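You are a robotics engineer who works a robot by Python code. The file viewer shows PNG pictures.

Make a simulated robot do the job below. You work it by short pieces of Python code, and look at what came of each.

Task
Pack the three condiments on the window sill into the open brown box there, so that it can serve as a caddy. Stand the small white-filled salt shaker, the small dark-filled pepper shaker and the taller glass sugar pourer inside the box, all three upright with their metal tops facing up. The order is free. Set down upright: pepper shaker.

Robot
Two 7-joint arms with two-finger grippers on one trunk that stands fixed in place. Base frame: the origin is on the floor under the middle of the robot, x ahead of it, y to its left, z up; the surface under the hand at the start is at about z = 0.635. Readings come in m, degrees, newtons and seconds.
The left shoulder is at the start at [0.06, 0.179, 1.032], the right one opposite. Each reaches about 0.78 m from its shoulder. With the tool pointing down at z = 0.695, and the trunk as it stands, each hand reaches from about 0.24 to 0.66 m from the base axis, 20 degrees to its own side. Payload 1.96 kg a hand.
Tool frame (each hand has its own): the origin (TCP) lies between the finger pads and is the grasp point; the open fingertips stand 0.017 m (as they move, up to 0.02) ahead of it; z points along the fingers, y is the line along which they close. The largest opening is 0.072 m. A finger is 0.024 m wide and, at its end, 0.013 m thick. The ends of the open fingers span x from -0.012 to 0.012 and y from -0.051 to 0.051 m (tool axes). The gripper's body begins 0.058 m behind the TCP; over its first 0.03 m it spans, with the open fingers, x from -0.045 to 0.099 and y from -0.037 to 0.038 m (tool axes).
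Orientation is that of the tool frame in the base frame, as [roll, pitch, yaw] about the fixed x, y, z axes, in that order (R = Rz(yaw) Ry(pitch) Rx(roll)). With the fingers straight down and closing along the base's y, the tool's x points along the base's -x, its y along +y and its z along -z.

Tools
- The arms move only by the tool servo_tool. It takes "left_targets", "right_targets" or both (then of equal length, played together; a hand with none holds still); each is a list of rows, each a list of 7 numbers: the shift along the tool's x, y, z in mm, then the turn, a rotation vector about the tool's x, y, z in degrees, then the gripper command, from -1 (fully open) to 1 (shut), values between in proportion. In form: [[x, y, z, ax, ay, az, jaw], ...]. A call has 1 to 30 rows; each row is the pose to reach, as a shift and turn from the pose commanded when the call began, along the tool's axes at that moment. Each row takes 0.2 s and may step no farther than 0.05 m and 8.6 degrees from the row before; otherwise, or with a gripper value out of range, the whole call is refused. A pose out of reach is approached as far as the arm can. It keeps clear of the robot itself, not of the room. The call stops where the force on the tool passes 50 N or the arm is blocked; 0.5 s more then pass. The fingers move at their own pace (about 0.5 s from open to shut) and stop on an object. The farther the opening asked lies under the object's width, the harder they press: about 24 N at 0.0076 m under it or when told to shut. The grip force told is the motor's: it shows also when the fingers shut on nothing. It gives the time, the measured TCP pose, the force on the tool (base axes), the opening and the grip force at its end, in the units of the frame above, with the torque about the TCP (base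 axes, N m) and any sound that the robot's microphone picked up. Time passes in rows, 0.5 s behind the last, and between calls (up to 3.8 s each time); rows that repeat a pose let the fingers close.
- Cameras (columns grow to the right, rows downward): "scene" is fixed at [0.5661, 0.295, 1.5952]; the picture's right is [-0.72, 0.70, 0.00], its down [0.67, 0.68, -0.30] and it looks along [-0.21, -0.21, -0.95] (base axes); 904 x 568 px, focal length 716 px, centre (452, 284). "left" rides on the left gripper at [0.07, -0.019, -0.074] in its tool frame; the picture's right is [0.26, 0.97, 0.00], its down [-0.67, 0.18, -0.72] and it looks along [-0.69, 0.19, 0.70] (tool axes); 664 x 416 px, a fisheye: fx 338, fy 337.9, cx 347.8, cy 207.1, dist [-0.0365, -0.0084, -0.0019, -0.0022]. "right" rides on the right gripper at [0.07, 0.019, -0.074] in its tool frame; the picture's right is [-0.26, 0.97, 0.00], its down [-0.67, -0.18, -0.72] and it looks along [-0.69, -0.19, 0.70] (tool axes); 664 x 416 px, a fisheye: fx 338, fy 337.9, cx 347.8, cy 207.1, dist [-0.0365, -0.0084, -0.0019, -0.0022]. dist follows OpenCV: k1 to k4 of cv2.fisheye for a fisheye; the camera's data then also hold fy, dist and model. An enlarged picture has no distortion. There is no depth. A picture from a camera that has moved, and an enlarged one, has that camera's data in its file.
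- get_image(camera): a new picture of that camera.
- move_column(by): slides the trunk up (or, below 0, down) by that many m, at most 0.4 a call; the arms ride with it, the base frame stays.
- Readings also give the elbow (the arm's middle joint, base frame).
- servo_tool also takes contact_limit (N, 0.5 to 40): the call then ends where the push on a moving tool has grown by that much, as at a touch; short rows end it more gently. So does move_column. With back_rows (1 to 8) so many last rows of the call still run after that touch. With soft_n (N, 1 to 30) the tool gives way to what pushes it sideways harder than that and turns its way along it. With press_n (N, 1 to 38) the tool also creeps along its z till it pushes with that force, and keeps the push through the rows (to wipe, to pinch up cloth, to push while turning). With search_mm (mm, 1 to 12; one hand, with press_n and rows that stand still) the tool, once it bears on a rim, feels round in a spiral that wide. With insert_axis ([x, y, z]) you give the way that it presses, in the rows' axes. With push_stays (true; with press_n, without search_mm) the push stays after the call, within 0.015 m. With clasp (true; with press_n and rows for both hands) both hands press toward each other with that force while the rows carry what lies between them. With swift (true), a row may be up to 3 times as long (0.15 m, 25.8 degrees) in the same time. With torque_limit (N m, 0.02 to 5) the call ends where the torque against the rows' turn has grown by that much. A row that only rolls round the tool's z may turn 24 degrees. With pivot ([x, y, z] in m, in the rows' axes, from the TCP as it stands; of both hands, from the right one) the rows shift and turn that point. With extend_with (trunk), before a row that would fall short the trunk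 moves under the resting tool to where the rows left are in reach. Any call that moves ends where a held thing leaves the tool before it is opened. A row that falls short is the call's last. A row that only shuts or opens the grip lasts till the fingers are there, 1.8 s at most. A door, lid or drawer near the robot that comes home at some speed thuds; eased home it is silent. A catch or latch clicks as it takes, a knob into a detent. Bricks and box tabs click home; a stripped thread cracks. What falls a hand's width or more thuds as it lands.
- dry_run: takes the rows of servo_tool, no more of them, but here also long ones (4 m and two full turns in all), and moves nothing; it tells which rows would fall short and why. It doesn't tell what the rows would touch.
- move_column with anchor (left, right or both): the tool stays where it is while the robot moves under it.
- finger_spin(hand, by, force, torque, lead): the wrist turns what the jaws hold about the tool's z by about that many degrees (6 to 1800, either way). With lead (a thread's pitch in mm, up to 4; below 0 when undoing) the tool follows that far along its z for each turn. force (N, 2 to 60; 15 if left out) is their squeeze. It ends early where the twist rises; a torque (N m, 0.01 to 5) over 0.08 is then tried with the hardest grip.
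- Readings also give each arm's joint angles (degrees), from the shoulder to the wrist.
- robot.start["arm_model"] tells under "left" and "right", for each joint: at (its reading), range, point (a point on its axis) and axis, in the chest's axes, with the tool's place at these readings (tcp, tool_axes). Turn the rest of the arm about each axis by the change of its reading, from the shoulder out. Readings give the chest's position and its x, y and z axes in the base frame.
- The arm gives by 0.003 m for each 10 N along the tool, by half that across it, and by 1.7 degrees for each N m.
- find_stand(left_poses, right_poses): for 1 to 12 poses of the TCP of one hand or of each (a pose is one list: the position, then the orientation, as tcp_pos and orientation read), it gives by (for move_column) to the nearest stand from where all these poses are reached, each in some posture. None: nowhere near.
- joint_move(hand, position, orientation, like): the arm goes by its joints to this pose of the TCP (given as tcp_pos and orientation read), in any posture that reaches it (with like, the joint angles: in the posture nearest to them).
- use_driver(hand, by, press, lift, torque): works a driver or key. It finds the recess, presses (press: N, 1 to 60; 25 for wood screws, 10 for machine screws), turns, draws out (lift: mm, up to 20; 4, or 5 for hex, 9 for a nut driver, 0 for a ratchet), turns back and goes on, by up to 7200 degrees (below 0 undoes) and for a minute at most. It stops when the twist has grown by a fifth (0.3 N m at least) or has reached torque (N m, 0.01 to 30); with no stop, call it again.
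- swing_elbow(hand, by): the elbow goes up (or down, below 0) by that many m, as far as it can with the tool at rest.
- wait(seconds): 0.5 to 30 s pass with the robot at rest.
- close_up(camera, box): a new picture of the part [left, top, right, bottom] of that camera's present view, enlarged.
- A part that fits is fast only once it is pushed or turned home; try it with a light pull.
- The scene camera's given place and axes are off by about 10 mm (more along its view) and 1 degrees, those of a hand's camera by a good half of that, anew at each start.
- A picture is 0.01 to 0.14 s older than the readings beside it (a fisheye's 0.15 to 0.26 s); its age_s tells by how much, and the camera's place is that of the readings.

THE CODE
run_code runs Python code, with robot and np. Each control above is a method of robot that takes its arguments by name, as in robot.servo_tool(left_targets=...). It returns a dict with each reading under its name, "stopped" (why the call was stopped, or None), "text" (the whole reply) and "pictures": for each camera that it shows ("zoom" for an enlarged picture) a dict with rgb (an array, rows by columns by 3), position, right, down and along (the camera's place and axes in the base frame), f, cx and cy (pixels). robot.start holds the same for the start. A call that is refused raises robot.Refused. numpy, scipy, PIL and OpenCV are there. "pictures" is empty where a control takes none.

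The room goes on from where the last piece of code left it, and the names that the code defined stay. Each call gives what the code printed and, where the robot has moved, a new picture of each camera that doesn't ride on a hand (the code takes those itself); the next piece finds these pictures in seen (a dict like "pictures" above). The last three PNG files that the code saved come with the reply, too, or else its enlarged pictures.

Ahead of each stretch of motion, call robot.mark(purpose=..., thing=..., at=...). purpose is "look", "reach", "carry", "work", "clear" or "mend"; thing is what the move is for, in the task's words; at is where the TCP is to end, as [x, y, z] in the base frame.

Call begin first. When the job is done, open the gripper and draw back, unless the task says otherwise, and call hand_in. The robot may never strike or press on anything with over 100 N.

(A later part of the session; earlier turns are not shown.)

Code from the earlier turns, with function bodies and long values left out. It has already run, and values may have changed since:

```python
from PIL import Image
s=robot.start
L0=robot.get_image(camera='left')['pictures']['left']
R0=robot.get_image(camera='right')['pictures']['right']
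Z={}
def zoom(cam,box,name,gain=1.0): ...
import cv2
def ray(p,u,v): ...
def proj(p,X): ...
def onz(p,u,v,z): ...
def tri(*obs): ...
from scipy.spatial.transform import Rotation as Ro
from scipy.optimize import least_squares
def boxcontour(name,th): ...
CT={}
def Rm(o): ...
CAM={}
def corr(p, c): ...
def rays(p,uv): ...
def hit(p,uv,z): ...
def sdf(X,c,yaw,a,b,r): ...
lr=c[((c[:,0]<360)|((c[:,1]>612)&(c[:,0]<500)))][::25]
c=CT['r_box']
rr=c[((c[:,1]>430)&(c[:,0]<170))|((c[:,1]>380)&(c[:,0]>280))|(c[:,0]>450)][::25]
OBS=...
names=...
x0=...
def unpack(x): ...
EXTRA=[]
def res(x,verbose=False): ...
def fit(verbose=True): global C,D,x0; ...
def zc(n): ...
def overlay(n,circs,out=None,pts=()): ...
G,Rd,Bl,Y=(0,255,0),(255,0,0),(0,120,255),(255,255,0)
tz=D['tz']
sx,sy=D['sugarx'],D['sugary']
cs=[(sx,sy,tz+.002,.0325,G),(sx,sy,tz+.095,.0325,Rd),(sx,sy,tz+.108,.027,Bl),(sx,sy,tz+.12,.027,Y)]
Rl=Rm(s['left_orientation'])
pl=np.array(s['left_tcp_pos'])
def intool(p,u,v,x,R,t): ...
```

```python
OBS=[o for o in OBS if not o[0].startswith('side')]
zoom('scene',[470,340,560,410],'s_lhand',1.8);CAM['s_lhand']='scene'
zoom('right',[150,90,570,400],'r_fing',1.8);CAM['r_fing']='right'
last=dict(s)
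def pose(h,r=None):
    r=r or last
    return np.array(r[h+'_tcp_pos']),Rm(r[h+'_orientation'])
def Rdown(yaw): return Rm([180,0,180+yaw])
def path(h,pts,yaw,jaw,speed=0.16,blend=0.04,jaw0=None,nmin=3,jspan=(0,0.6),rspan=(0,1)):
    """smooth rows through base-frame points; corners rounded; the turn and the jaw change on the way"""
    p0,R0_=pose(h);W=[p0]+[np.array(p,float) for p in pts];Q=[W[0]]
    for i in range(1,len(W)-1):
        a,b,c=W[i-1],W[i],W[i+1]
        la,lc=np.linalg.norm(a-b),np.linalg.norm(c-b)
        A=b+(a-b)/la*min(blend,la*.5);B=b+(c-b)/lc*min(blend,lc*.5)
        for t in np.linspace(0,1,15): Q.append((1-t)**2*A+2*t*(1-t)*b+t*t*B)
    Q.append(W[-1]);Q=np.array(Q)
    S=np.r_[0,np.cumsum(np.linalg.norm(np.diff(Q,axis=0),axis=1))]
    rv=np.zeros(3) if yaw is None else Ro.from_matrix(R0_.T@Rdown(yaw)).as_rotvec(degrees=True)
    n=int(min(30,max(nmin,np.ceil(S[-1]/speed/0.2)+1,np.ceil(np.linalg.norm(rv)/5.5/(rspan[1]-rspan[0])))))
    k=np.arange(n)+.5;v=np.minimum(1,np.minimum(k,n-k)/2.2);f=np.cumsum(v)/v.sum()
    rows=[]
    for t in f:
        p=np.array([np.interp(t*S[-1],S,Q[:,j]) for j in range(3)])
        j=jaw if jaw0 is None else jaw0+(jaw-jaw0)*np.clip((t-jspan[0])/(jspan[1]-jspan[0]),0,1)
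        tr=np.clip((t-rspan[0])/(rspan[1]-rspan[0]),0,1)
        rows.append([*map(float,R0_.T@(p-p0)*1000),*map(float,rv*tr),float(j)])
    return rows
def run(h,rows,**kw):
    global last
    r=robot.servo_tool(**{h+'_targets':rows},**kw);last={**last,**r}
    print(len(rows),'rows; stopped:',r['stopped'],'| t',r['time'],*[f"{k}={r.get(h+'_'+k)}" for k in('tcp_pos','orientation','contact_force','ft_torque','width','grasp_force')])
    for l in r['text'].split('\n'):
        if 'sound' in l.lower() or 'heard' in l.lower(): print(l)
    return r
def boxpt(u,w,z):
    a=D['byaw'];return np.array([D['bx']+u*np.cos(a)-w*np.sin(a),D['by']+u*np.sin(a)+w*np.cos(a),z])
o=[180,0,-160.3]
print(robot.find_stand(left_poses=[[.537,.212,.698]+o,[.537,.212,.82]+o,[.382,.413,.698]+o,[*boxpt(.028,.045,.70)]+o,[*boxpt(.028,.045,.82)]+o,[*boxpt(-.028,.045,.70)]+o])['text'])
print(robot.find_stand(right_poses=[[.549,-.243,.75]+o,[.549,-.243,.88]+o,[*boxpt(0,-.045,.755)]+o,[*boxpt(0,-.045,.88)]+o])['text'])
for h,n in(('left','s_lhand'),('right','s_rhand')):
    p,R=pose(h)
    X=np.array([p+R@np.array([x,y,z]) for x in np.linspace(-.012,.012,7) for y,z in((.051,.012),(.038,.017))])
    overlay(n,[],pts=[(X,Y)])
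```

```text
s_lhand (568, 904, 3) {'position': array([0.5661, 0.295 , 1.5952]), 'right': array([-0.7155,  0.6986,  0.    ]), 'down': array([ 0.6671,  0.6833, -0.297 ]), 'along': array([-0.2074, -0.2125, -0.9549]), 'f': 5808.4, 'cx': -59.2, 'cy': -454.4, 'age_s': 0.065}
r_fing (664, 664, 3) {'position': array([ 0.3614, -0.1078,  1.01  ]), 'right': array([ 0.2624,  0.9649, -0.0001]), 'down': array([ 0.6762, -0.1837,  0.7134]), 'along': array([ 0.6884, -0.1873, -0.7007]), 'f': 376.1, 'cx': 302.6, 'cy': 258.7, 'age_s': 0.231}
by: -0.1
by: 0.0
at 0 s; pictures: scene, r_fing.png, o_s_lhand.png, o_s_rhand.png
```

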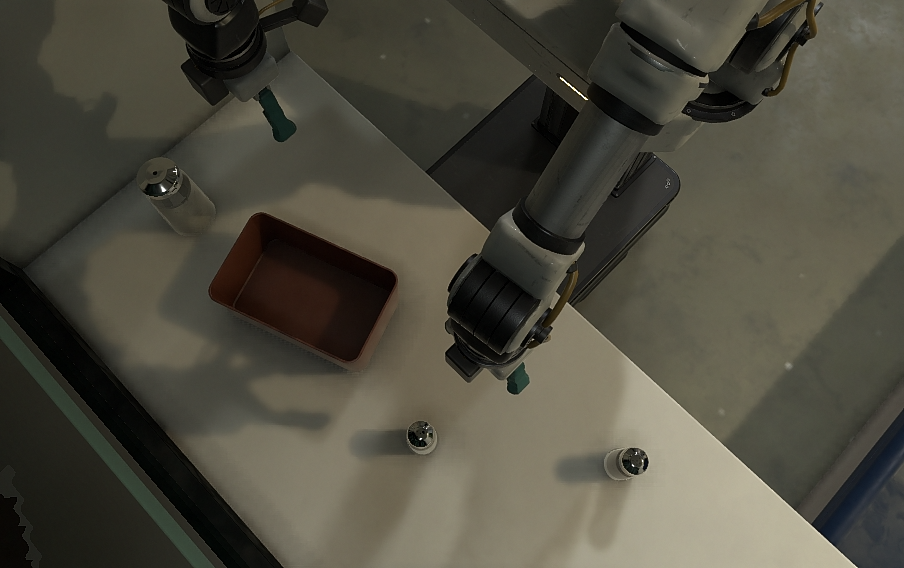

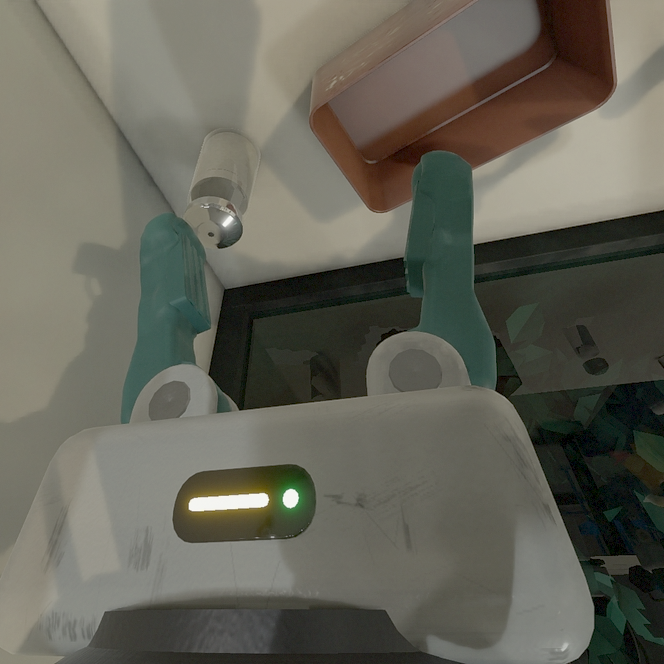

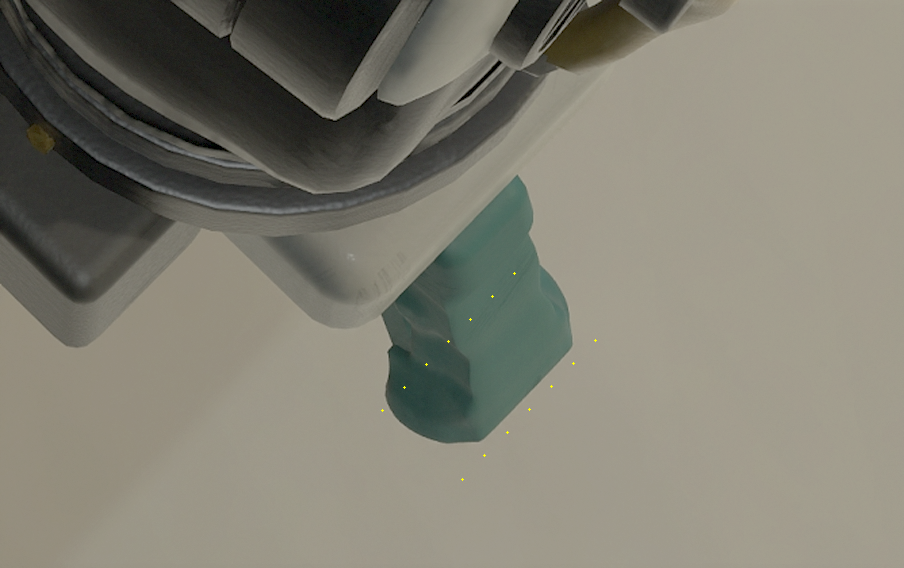

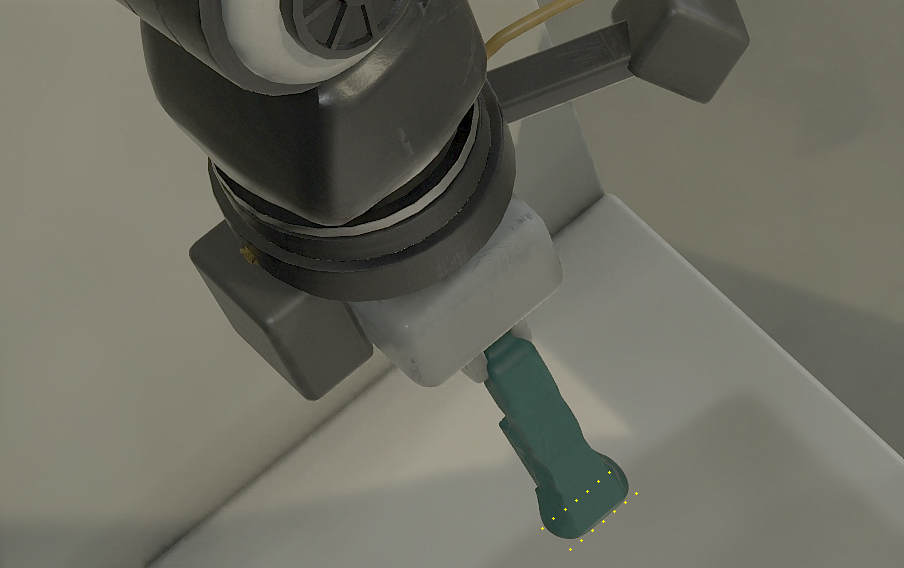

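```python
def rowto(h,p,yaw,jaw=-1):
    p0,R0_=pose(h)
    return [*map(float,R0_.T@(np.array(p)-p0)*1000),*map(float,Ro.from_matrix(R0_.T@Rdown(yaw)).as_rotvec(degrees=True)),jaw]
PP=[[.537,.212,.77],[.537,.212,.698],[.537,.212,.82],boxpt(.028,.045,.82),boxpt(.028,.045,.70),boxpt(.028,.045,.79),[.382,.413,.77],[.382,.413,.698],[.382,.413,.82],boxpt(-.028,.045,.82),boxpt(-.028,.045,.70),boxpt(-.028,.045,.80)]
for p in PP: print(np.array(p),robot.find_stand(left_poses=[[*map(float,p)]+o])['text'])
print(robot.dry_run(left_targets=[rowto('left',p,19.7) for p in PP])['text'])
PR=[[.549,-.243,.82],[.549,-.243,.753],[.549,-.243,.88],boxpt(0,-.045,.88),boxpt(0,-.045,.755)]
print(robot.dry_run(right_targets=[rowto('right',p,19.7) for p in PR])['text'])
```

```text
[0.537 0.212 0.77 ] by: -0.1
[0.537 0.212 0.698] by: -0.1
[0.537 0.212 0.82 ] by: 0.0
[0.5239 0.0292 0.82  ] by: 0.0
[0.5239 0.0292 0.7   ] by: -0.1
[0.5239 0.0292 0.79  ] by: 0.0
[0.382 0.413 0.77 ] by: 0.0
[0.382 0.413 0.698] by: 0.0
[0.382 0.413 0.82 ] by: 0.0
[0.4712 0.0103 0.82  ] by: 0.0
[0.4712 0.0103 0.7   ] by: 0.0
[0.4712 0.0103 0.8   ] by: 0.0
every row is in reach
right hand would fall short: row 3, 4 (row 3: joint 6 at its end (1 is at the shoulder); short by 0.023 m and 0.0 degrees; another posture of the arm reaches the last pose; with extend_with the robot looks for a place from which the rows are in reach)
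at 0 s; pictures: scene
```

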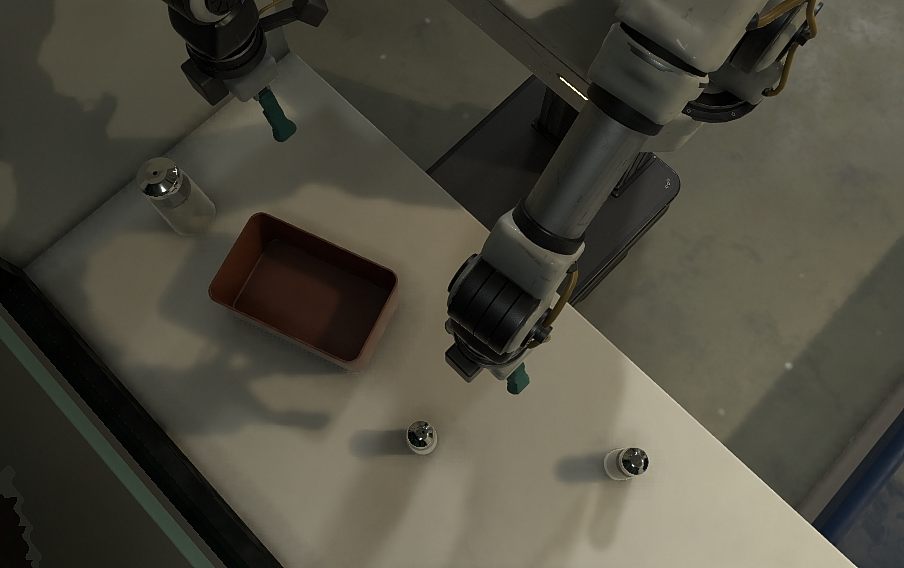

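```python
for PR in ([[.549,-.243,.82],[.549,-.243,.753],[.549,-.243,.862],boxpt(0,-.045,.862),boxpt(0,-.045,.755)],
           [[.549,-.243,.82],[.549,-.243,.753],[.549,-.243,.80],[.528,-.22,.865],boxpt(0,-.045,.865),boxpt(0,-.045,.755)],
           [[.549,-.243,.82],[.549,-.243,.753],[.549,-.243,.80],[.528,-.22,.855],boxpt(0,-.045,.855),boxpt(0,-.045,.755)],
           [[.549,-.243,.82],[.549,-.243,.753],[.549,-.243,.83],boxpt(0,-.045,.83),boxpt(0,-.045,.755)]):
    print(robot.dry_run(right_targets=[rowto('right',p,19.7) for p in PR])['text'])
```

```text
right hand would fall short: row 3 (row 3: joint 6 at its end (1 is at the shoulder); short by 0.005 m and 0.0 degrees; another posture of the arm reaches the last pose; with extend_with the robot looks for a place from which the rows are in reach)
every row is in reach
every row is in reach
every row is in reach
at 0 s; pictures: scene
```

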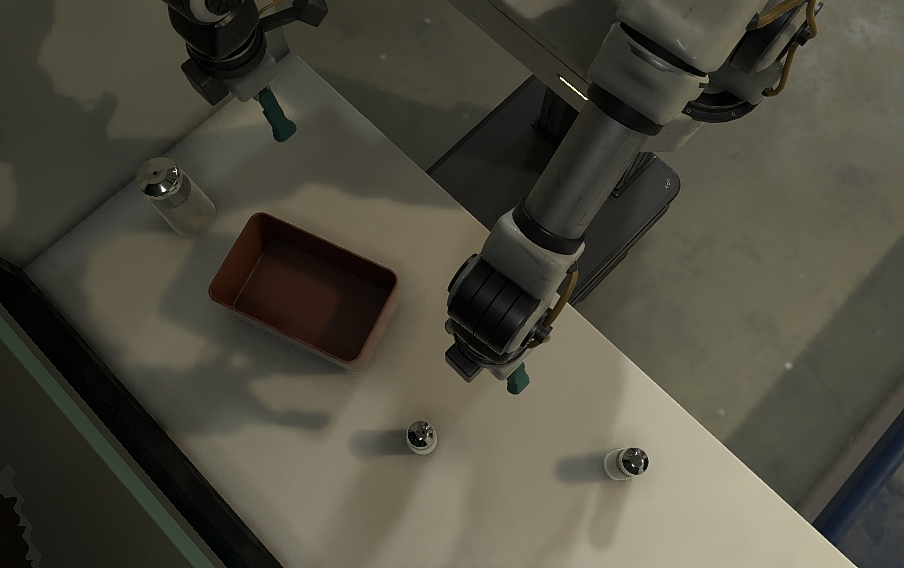

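```python
YAW=float(np.degrees(D['byaw']))
robot.mark(purpose='reach',thing='salt shaker',at=[D['saltx'],D['salty'],0.698])
r=run('left',path('left',[[D['saltx'],D['salty'],0.80],[D['saltx'],D['salty'],0.762]],YAW,-1))
def snap(h,name,X=None,half=70,gain=1.4):
    p=robot.get_image(camera=h)['pictures'][h];Z[name+'_full']=p;CAM[name+'_full']=h
    Image.fromarray(np.clip((p['rgb']/255.)**(1/gain)*255,0,255).astype(np.uint8)).save(name+'_full.png')
    if X is not None:
        u,v=proj(p,np.array(X))[0];H,W=p['rgb'].shape[:2]
        b=[int(max(0,u-half)),int(max(0,v-half)),int(min(W,u+half)),int(min(H,v+half))]
        z=robot.close_up(camera=h,box=b)['pictures']['zoom'];Z[name]=z;CAM[name]=h
        Image.fromarray(np.clip((z['rgb']/255.)**(1/gain)*255,0,255).astype(np.uint8)).save(name+'.png')
def shk(x,y,z0): return [(x,y,z0+.002,.0205,G),(x,y,z0+.068,.0165,Bl),(x,y,z0+.078,.0165,Y),(x,y,z0+D['salth']-D['tz'],.0005,Rd)]
snap('left','l_salt2',[D['saltx'],D['salty'],0.695],85)
overlay('l_salt2',shk(D['saltx'],D['salty'],D['tz']))
```

```text
6 rows; stopped: None | t 2.2 tcp_pos=[0.5367, 0.2113, 0.7621] orientation=[-179.9, 0.2, -160.5] contact_force=[-0.6, -0.4, -0.7] ft_torque=[0.01, 0.03, -0.01] width=0.0718 grasp_force=0.0
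at 2 s; pictures: scene, l_salt2_full.png, l_salt2.png, o_l_salt2.png
```

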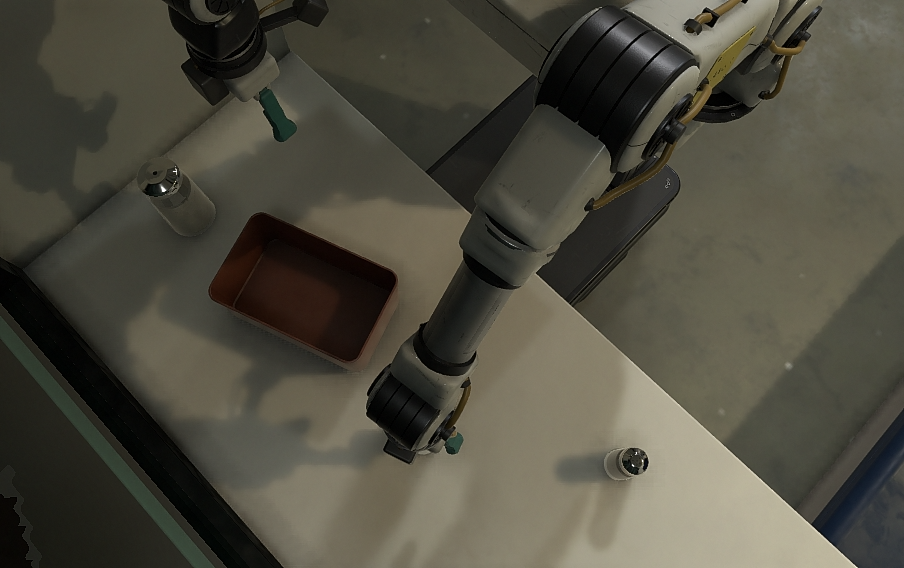

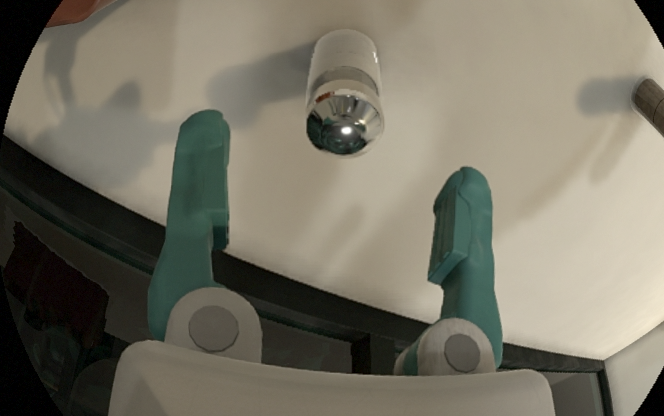

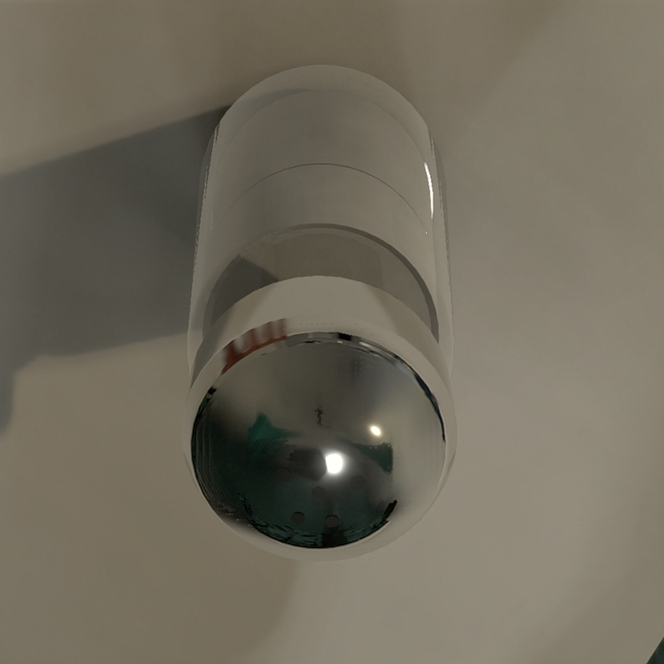

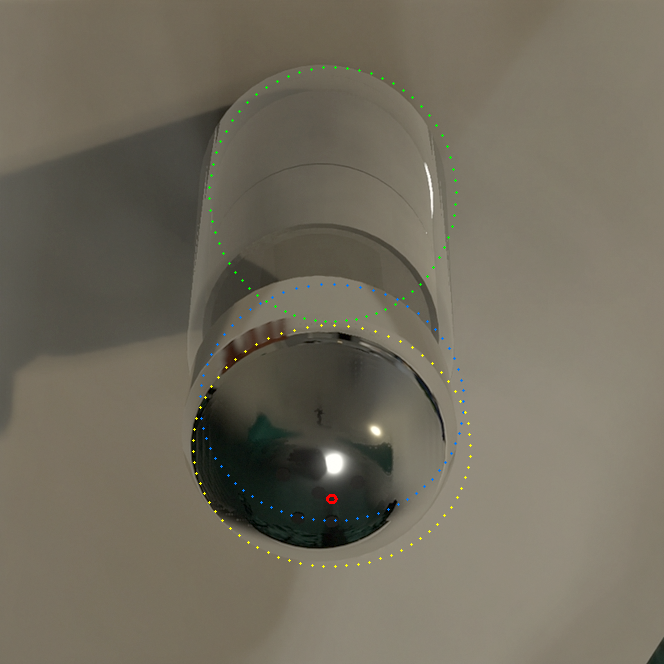

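```python
OBS+= [('top:salt','l_salt2',[(319,493)]),('base:salt','l_salt2',[(325,65),(270,77),(232,106),(380,78),(418,110)])]
n0=len(names);names+=['px','py','pz'];x0=np.r_[x0[:n0],[0.012,0.025,-0.05],x0[n0:]]
def pivres(D,C):
    out=[]
    for h,n,uvs in(('left','l_fing',[(206,410),(518,441)]),('right','r_fing',[(169,400),(414,371)])):
        p,R=pose(h,s);oo,d=rays(corr(Z[n],C[h]),np.array(uvs)+.5)
        for sg,dd in zip((-1,1),d):
            out.append(np.cross(p+R@np.array([D['px'],sg*D['py'],D['pz']])-oo,dd)/0.0007)
    return np.concatenate(out)
def tipres(D,C):
    out=[]
    for h,n,uv in(('left','s_lhand',(526,393)),('right','s_rhand',(603,517))):
        p,R=pose(h,s);oo,d=rays(corr(Z[n],C['scene']),np.array([uv])+.5)
        out.append(np.cross(p+R@np.array([0,.0505,.012])-oo,d[0])/0.0015)
    return np.concatenate(out)
EXTRA[:]=[pivres,tipres]
fit();print(pivres(D,C),tipres(D,C))
for h,P in(('left',L0),('right',R0)):
    p,R=pose(h,s);print(R.T@(P['position']-p))
p,R=pose('left');print(R.T@(Z['l_salt2']['position']-p))
```

```text
rim s_box 0.22
rim l_box 0.29
rim r_box 0.51
bot l_box 0.39
bot r_box 0.64
bot s_box 0.45
top:salt s_salt 0.13
top:salt l_salt 0.11
top:salt r_salt 1.05
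top:pepper s_pepper 0.16
top:pepper l_pepper 0.04
top:sugar s_sugar 0.15
top:sugar r_sugar 0.07
base:salt s_salt 0.23
base:salt l_salt 0.33
base:salt r_salt 0.3
base:pepper s_pepper 0.16
base:pepper l_pepper 0.36
base:sugar s_sugar 0.26
base:sugar r_sugar 0.34
top:salt l_salt2 0.16
base:salt l_salt2 0.07
bx 0.5148 +- 0.0012
by -0.0206 +- 0.0006
byaw 0.3407 +- 0.0036
ba 0.0653 +- 0.0003
bb 0.1063 +- 0.0004
br 0.017 +- 0.001
bz 0.7194 +- 0.0021
taper 0.0025 +- 0.0005
tz 0.638 +- 0.0022
saltx 0.5402 +- 0.001
salty 0.2141 +- 0.0008
salth 0.7224 +- 0.0021
saltr 0.021 +- 0.0003
pepperx 0.3849 +- 0.0012
peppery 0.417 +- 0.0015
pepperh 0.7225 +- 0.0022
pepperr 0.0208 +- 0.0005
sugarx 0.5501 +- 0.0017
sugary -0.2424 +- 0.0013
sugarh 0.7687 +- 0.0022
sugarr 0.0342 +- 0.0007
px 0.0054 +- 0.0029
py 0.0261 +- 0.0011
pz -0.0463 +- 0.0021
scene [-5.3637  3.2185 12.2637] [-0.5159  0.5288  0.9745]
left [0.5611 1.1066 6.8021] [0.0756 0.2669 0.1124]
right [ 1.6182 -0.3181 -9.1343] [-0.3693 -0.1314  0.1386]
[ 0.0896  0.5803 -0.0016 -0.3028  0.3584 -0.1299 -0.3474 -0.2648 -0.3207
 -0.045  -0.6829 -0.1488] [ 0.5809 -0.5471 -0.0879  0.674  -0.087  -0.0935]
[ 0.0711 -0.0186 -0.0726]
[ 0.0692  0.0197 -0.0752]
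[ 0.072  -0.0193 -0.0722]
at 2 s; pictures: none, as the robot has not moved
```

```python
g=[D['saltx'],D['salty'],0.698]
robot.mark(purpose='reach',thing='salt shaker',at=g)
rows=path('left',[[g[0],g[1],0.74],g],YAW,-1,speed=0.1)
rows+= [rows[-1][:6]+[-1.0],rows[-1][:6]+[1.0]]
r=run('left',rows)
Gs=pose('left')
snap('left','l_salt3',[g[0],g[1],0.69],140)
overlay('l_salt3',shk(D['saltx'],D['salty'],D['tz']))
```

```text
7 rows; stopped: None | t 5.3 tcp_pos=[0.5414, 0.2133, 0.6993] orientation=[-179.9, -0.4, -159.8] contact_force=[-0.4, 0.2, 0.2] ft_torque=[0.0, -0.05, -0.02] width=0.0366 grasp_force=23.6
at 5 s; pictures: scene, l_salt3_full.png, l_salt3.png, o_l_salt3.png
```

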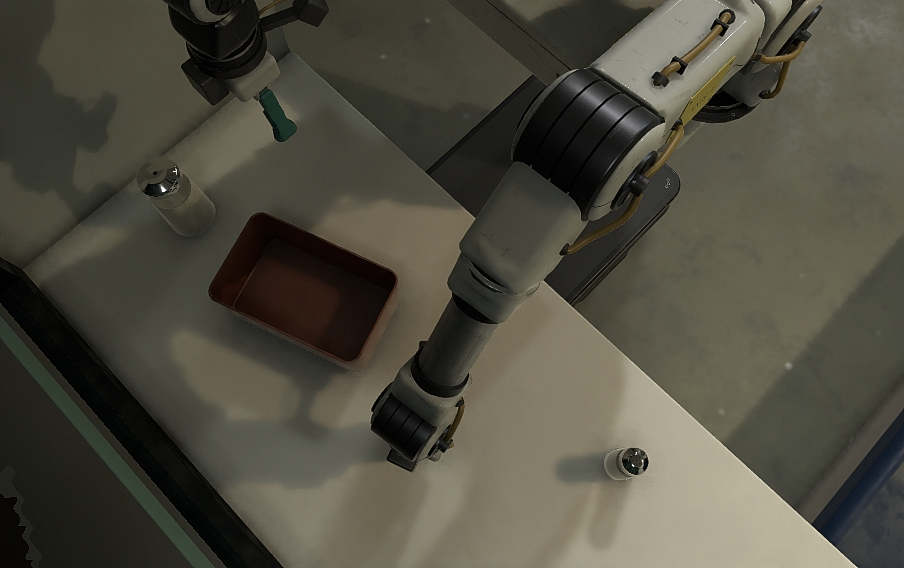

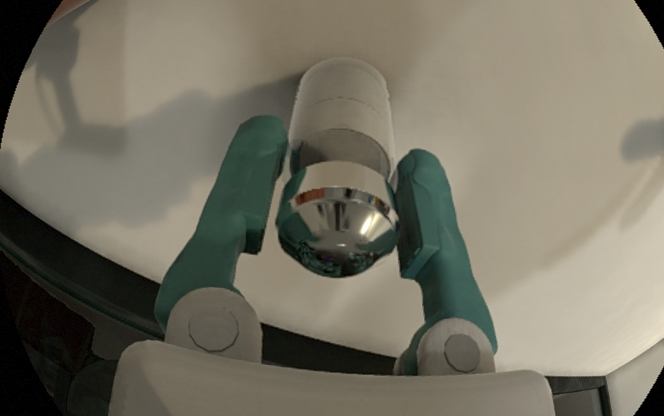

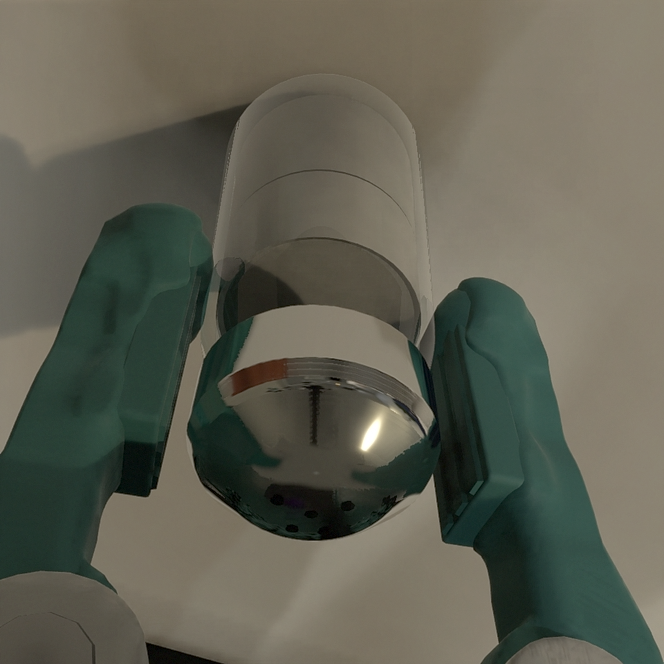

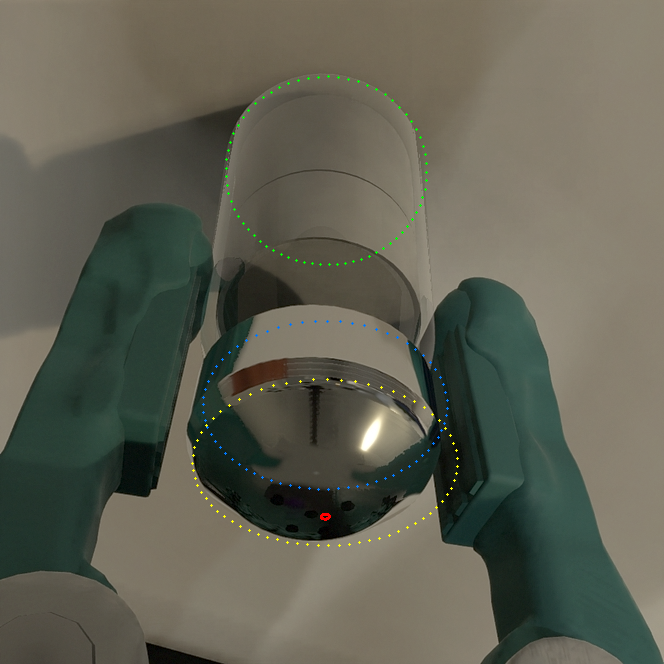

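```python
YAW=float(np.degrees(D['byaw']))
Ts=boxpt(0.029,0.047,0.702)
robot.mark(purpose='carry',thing='salt shaker',at=Ts.tolist())
p,_=pose('left')
r=run('left',path('left',[[p[0],p[1],0.82],[Ts[0],Ts[1],0.82],[Ts[0],Ts[1],0.795]],YAW,1,speed=0.16,blend=0.05))
def boxline(z,inset=0):
    a,b,r_=D['ba']-inset,D['bb']-inset,max(D['br']-inset,0.004);P=[]
    for k,(su,sw) in enumerate(((1,1),(-1,1),(-1,-1),(1,-1))):
        for t in np.linspace(0,np.pi/2,6)+k*np.pi/2: P.append([su*(a-r_)+r_*np.cos(t),sw*(b-r_)+r_*np.sin(t)])
    P=np.array(P+P[:1]);S=np.r_[0,np.cumsum(np.linalg.norm(np.diff(P,axis=0),axis=1))];t=np.linspace(0,S[-1],130)
    return np.array([boxpt(u,w,z) for u,w in zip(np.interp(t,S,P[:,0]),np.interp(t,S,P[:,1]))])
p,_=pose('left')
snap('left','l_salt4',p+[0,0,-0.009],140)
overlay('l_salt4_full',[(Ts[0],Ts[1],D['tz']+.003,.021,G)],pts=[(boxline(D['bz']),Y),(boxline(D['tz']+.003,.006),Bl)])
```

```text
11 rows; stopped: None | t 8.1 tcp_pos=[0.5252, 0.0343, 0.7918] orientation=[179.9, 0.2, -160.9] contact_force=[-0.7, -0.2, -1.0] ft_torque=[-0.01, -0.02, 0.01] width=0.0332 grasp_force=23.6
at 8 s; pictures: scene, l_salt4_full.png, l_salt4.png, o_l_salt4_full.png
```

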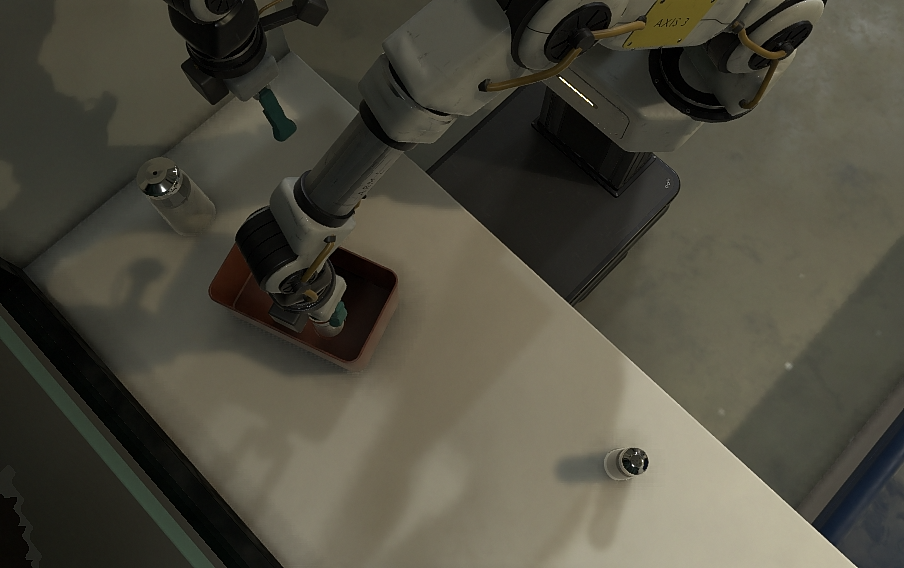

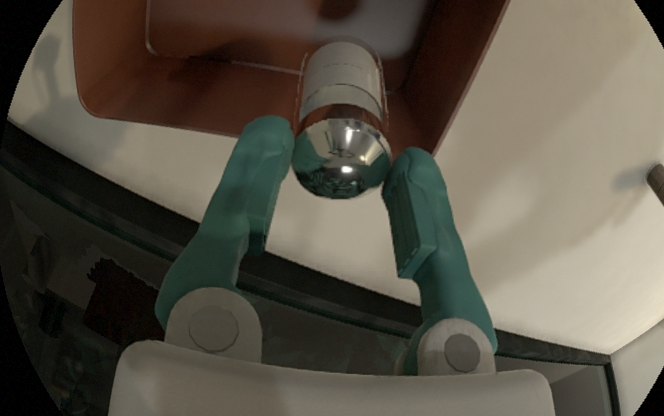

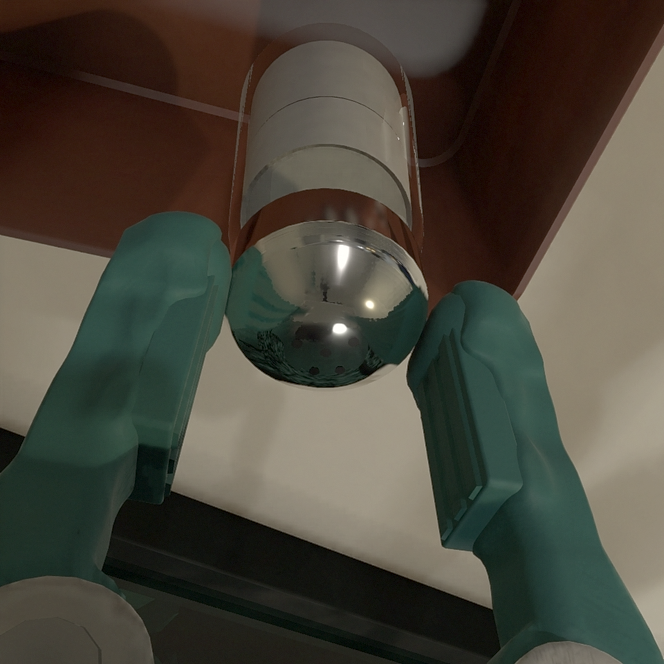

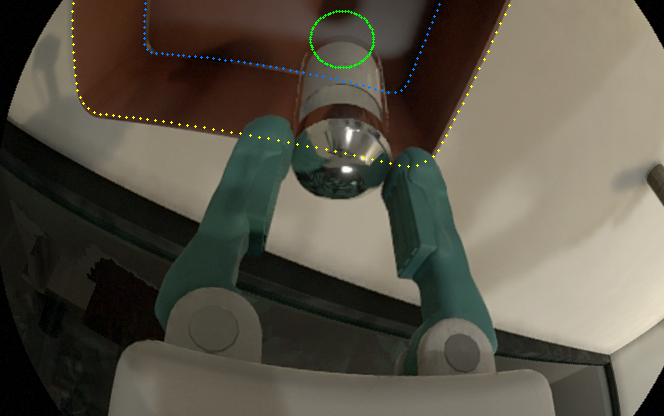

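```python
p,R=pose('left')
snap('left','l_salt5',p+[0,0,-0.009],140)
zoom('scene',[280,280,380,360],'s_salt5',1.7);CAM['s_salt5']='scene'
snap('right','r_salt5',p+[0,0,-0.04],70,1.7)
overlay('l_salt5',shk(p[0],p[1],p[2]-0.0613-0.022))
overlay('s_salt5',shk(p[0],p[1],p[2]-0.0613-0.022))
overlay('r_salt5',shk(p[0],p[1],p[2]-0.0613-0.022))
```

```text
s_salt5 (568, 904, 3) {'position': array([0.5661, 0.295 , 1.5952]), 'right': array([-0.7155,  0.6986,  0.    ]), 'down': array([ 0.6671,  0.6833, -0.297 ]), 'along': array([-0.2074, -0.2125, -0.9549]), 'f': 5082.3, 'cx': 1318.2, 'cy': 28.4, 'age_s': 0.068}
at 8 s; pictures: o_l_salt5.png, o_s_salt5.png, o_r_salt5.png
```

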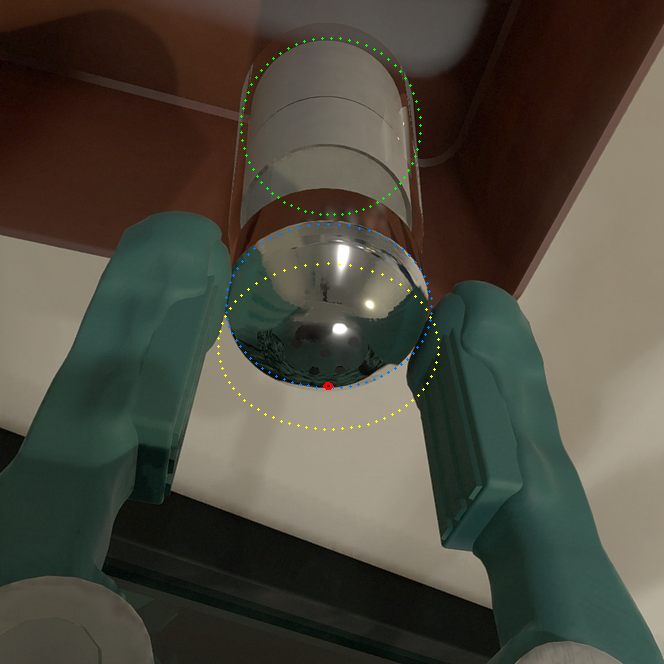

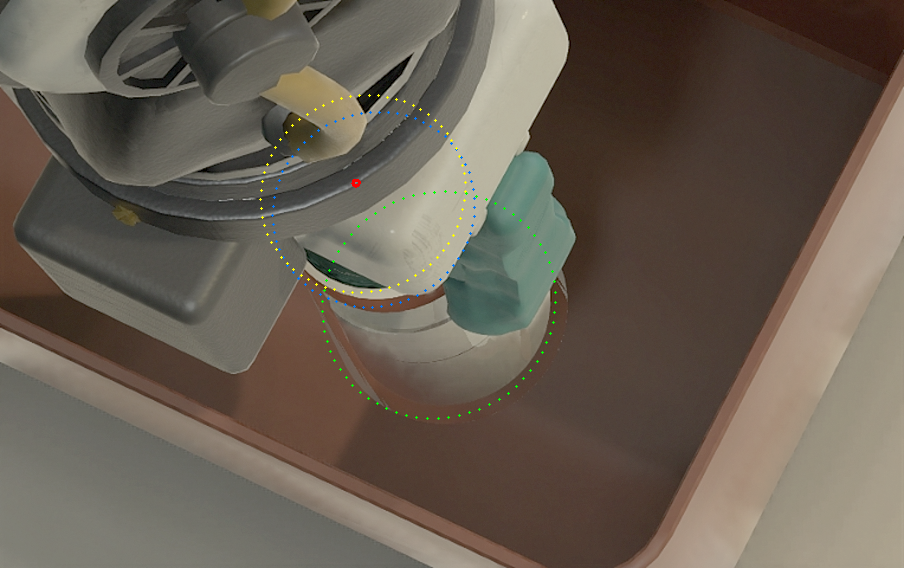

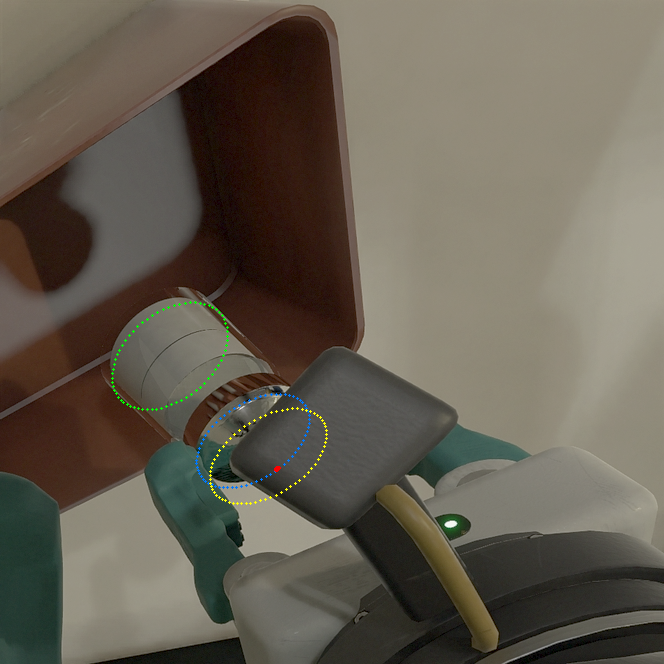

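```python
def fitheld(obs,c0,rb,h):
    # obs: (name, height, radius or None for the top hole, pixels)
    def f(x):
        R=Ro.from_rotvec([x[3],x[4],0]).as_matrix();out=[]
        for n,hh,rr,uv in obs:
            o,d=rays(zc(n),np.array(uv,float)+.5);o=R.T@(o-x[:3]);d=d@R
            if rr is None: out.append(np.cross(np.array([0,0,hh])-o,d[0]))
            else:
                X=o+d*((hh-o[2])/d[:,2])[:,None];out.append(np.linalg.norm(X[:,:2],axis=1)-rr)
        return np.concatenate(out)*1000
    q=least_squares(f,np.r_[c0,0,0],x_scale=0.01)
    print('bottom',q.x[:3],'tilt',np.degrees(q.x[3:]),'rms',np.sqrt(np.mean(q.fun**2)))
    return q.x
H=D['salth']-D['tz'];rb=D['saltr']
q=fitheld([('l_salt5',0,rb,[(325,23),(285,32),(255,58),(370,33),(400,63)]),('l_salt5',H,None,[(327,355)]),
 ('s_salt5',0,rb,[(568,305),(553,365),(510,408),(445,426),(400,416)]),
 ('r_salt5',0,rb,[(178,287),(140,301),(112,335),(102,372)]),
 ('l_salt5',.066,.0165,[(325,188),(270,203),(385,205)]),('r_salt5',.066,.0165,[(255,373),(215,388),(188,425)]),('s_salt5',.066,.0165,[(380,312),(340,303),(430,301)])],p-[0,0,.09],rb,H)
print(p-q[:3])
q0=fitheld([('l_salt3',0,rb,[(325,73),(280,84),(246,110),(372,86),(405,118)]),('l_salt3',H,None,[(311,514)]),('l_salt3',.066,.0165,[(320,305),(255,316),(385,322)])],Gs[0]-[0,0,.06],rb,H)
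print(Gs[0]-q0[:3])
print(r['text'])
```

```text
bottom [0.5248 0.0341 0.7011] tilt [ 0.1566 -0.7116] rms 0.8598586684121
[0.0004 0.0002 0.0907]
bottom [0.5413 0.2142 0.6386] tilt [ 1.4735 -0.8842] rms 0.1808815513086039
[ 0.0001 -0.0009  0.0607]
time: 8.1
left_tcp_pos: [0.5252, 0.0343, 0.7918]
left_orientation: [179.9, 0.2, -160.9]
left_contact_force: [-0.7, -0.2, -1.0]
left_ft_torque: [-0.01, -0.02, 0.01]
left_width: 0.0332
left_grasp_force: 23.6
left_joint angles: [-20.0, 51.5, -3.8, 82.1, 4.0, 46.2, 34.1]
left_elbow: [0.2807, 0.0982, 1.1725]
right_tcp_pos: [0.4301, -0.1278, 0.935]
right_orientation: [179.9, 0.0, -180.0]
right_contact_force: [0.4, 0.3, 0.0]
right_ft_torque: [0.03, -0.04, -0.01]
right_width: 0.0719
right_grasp_force: 0.1
right_joint angles: [-9.0, 14.4, -1.3, 112.3, 0.4, 53.4, 7.5]
right_elbow: [0.1603, -0.1639, 1.2858]
left joints allow a turn about the tool's z of: [230.0, -160.0]
trunk travel left (down, up): [-0.577, 0.413]
chest position: [0.003, -0.0001, 1.0318]
chest axes: [[1.0, 0.0, -0.0022], [0.0, 1.0, 0.0003], [0.0022, -0.0003, 1.0]]
at 8 s; pictures: none, as the robot has not moved
```

```python
robot.mark(purpose='carry',thing='salt shaker',at=[Ts[0],Ts[1],0.731])
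r=run('left',path('left',[[Ts[0],Ts[1],0.739]],None,1,speed=0.07))
if r['stopped'] is None and r['left_width']>0.028:
    r=run('left',path('left',[[Ts[0],Ts[1],0.724]],None,1,speed=0.015),contact_limit=2.0)
p,R=pose('left')
snap('left','l_salt6',p+[0,0,-0.009],140)
snap('right','r_salt6',p+[0,0,-0.04],70,1.7)
```

```text
5 rows; stopped: None | t 9.4 tcp_pos=[0.5264, 0.0334, 0.7405] orientation=[179.9, 0.2, -160.8] contact_force=[0.7, 0.0, -1.3] ft_torque=[-0.03, -0.02, 0.02] width=0.0332 grasp_force=23.7
7 rows; stopped: stopped in row 6 (left hand): the force on the tool changed by as much as was asked; the commanded pose now lies on the row's line, as far along as the tool got | t 11.0 tcp_pos=[0.526, 0.0337, 0.7332] orientation=[179.9, 0.2, -160.8] contact_force=[0.2, 0.8, 0.1] ft_torque=[0.02, 0.0, -0.04] width=0.0332 grasp_force=23.6
at 11 s; pictures: scene, l_salt6.png, r_salt6_full.png, r_salt6.png
```

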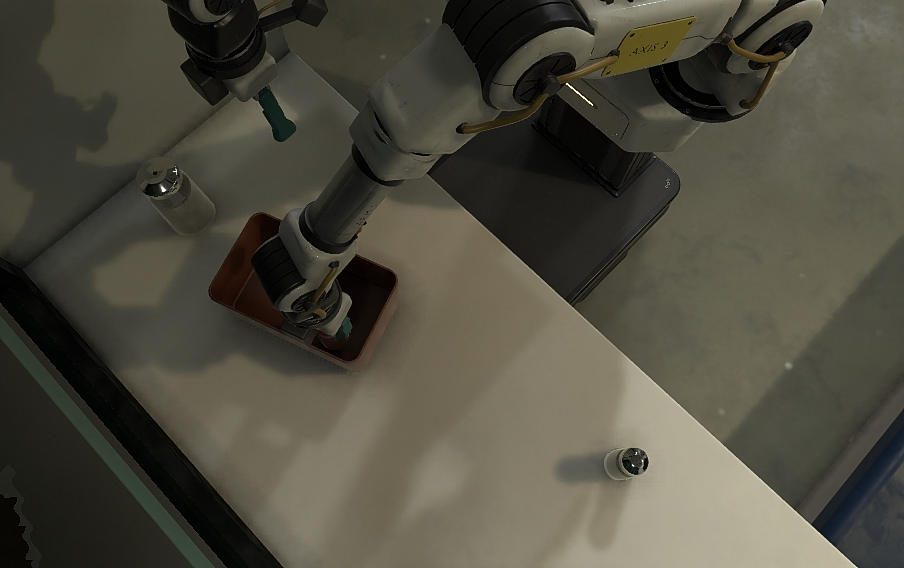

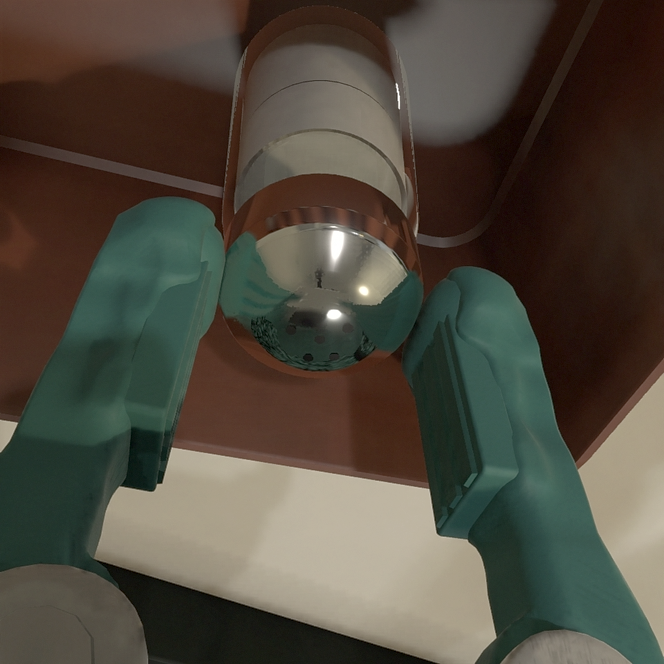

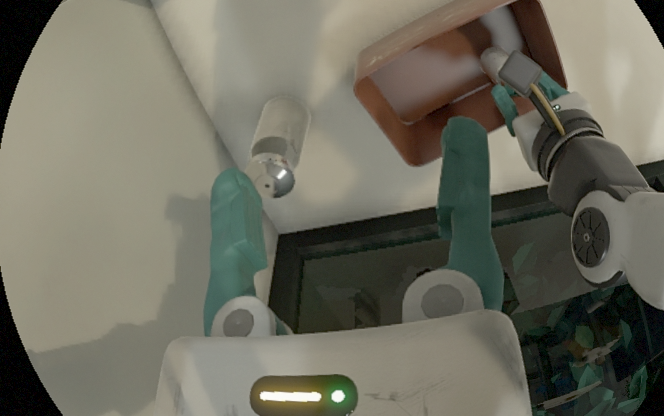

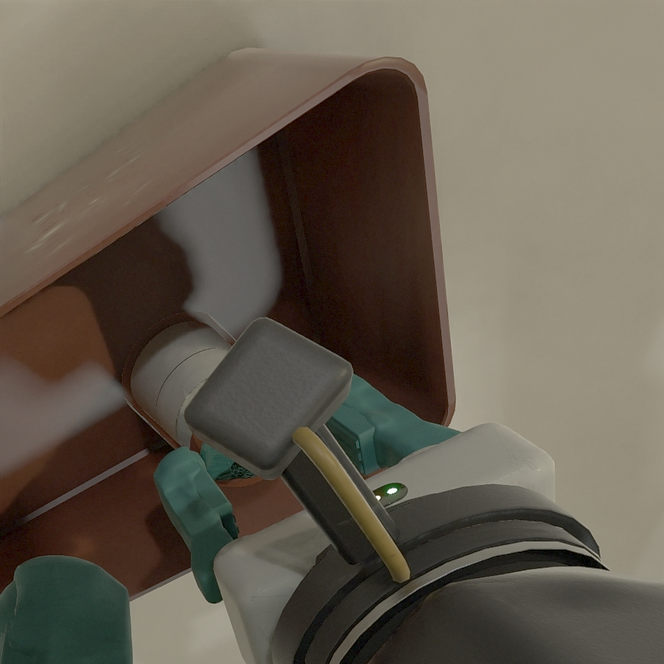

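```python
p,R=pose('left');Psalt=p.copy()
robot.mark(purpose='clear',thing='salt shaker',at=[p[0],p[1],0.78])
r=run('left',[[0,0,0,0,0,0,-0.55]])
snap('left','l_salt7',p+[0,0,-0.009],140)
px,py=D['pepperx'],D['peppery']
robot.mark(purpose='reach',thing='pepper shaker',at=[px,py,0.716])
r=run('left',path('left',[[p[0],p[1],0.80],[px,py,0.80],[px,py,0.765]],YAW,-1,speed=0.2,blend=0.05,jaw0=-0.55,jspan=(0.15,0.5)))
snap('left','l_pep2',[px,py,0.695],85)
def shk(x,y,z0): return [(x,y,z0,.021,G),(x,y,z0+.066,.0165,Bl),(x,y,z0+.075,.0165,Y),(x,y,z0+D['salth']-D['tz'],.0005,Rd)]
overlay('l_pep2',shk(px,py,D['tz']))
zoom('scene',[190,195,420,385],'s_box2',1.6);CAM['s_box2']='scene'
```

```text
1 rows; stopped: None | t 12.0 tcp_pos=[0.5258, 0.0339, 0.7333] orientation=[179.9, 0.2, -160.9] contact_force=[-0.2, 0.6, -0.2] ft_torque=[0.01, -0.02, 0.03] width=0.056 grasp_force=0.1
14 rows; stopped: None | t 15.3 tcp_pos=[0.3839, 0.4215, 0.7625] orientation=[179.9, -0.1, -160.4] contact_force=[-0.4, 0.1, 0.1] ft_torque=[-0.02, -0.01, -0.03] width=0.072 grasp_force=0.0
s_box2 (568, 904, 3) {'position': array([0.5661, 0.295 , 1.5952]), 'right': array([-0.7155,  0.6986,  0.    ]), 'down': array([ 0.6671,  0.6833, -0.297 ]), 'along': array([-0.2074, -0.2125, -0.9549]), 'f': 2139.9, 'cx': 891.5, 'cy': 266.1, 'age_s': 0.127}
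at 15 s; pictures: scene, l_pep2.png, o_l_pep2.png, s_box2.png
```

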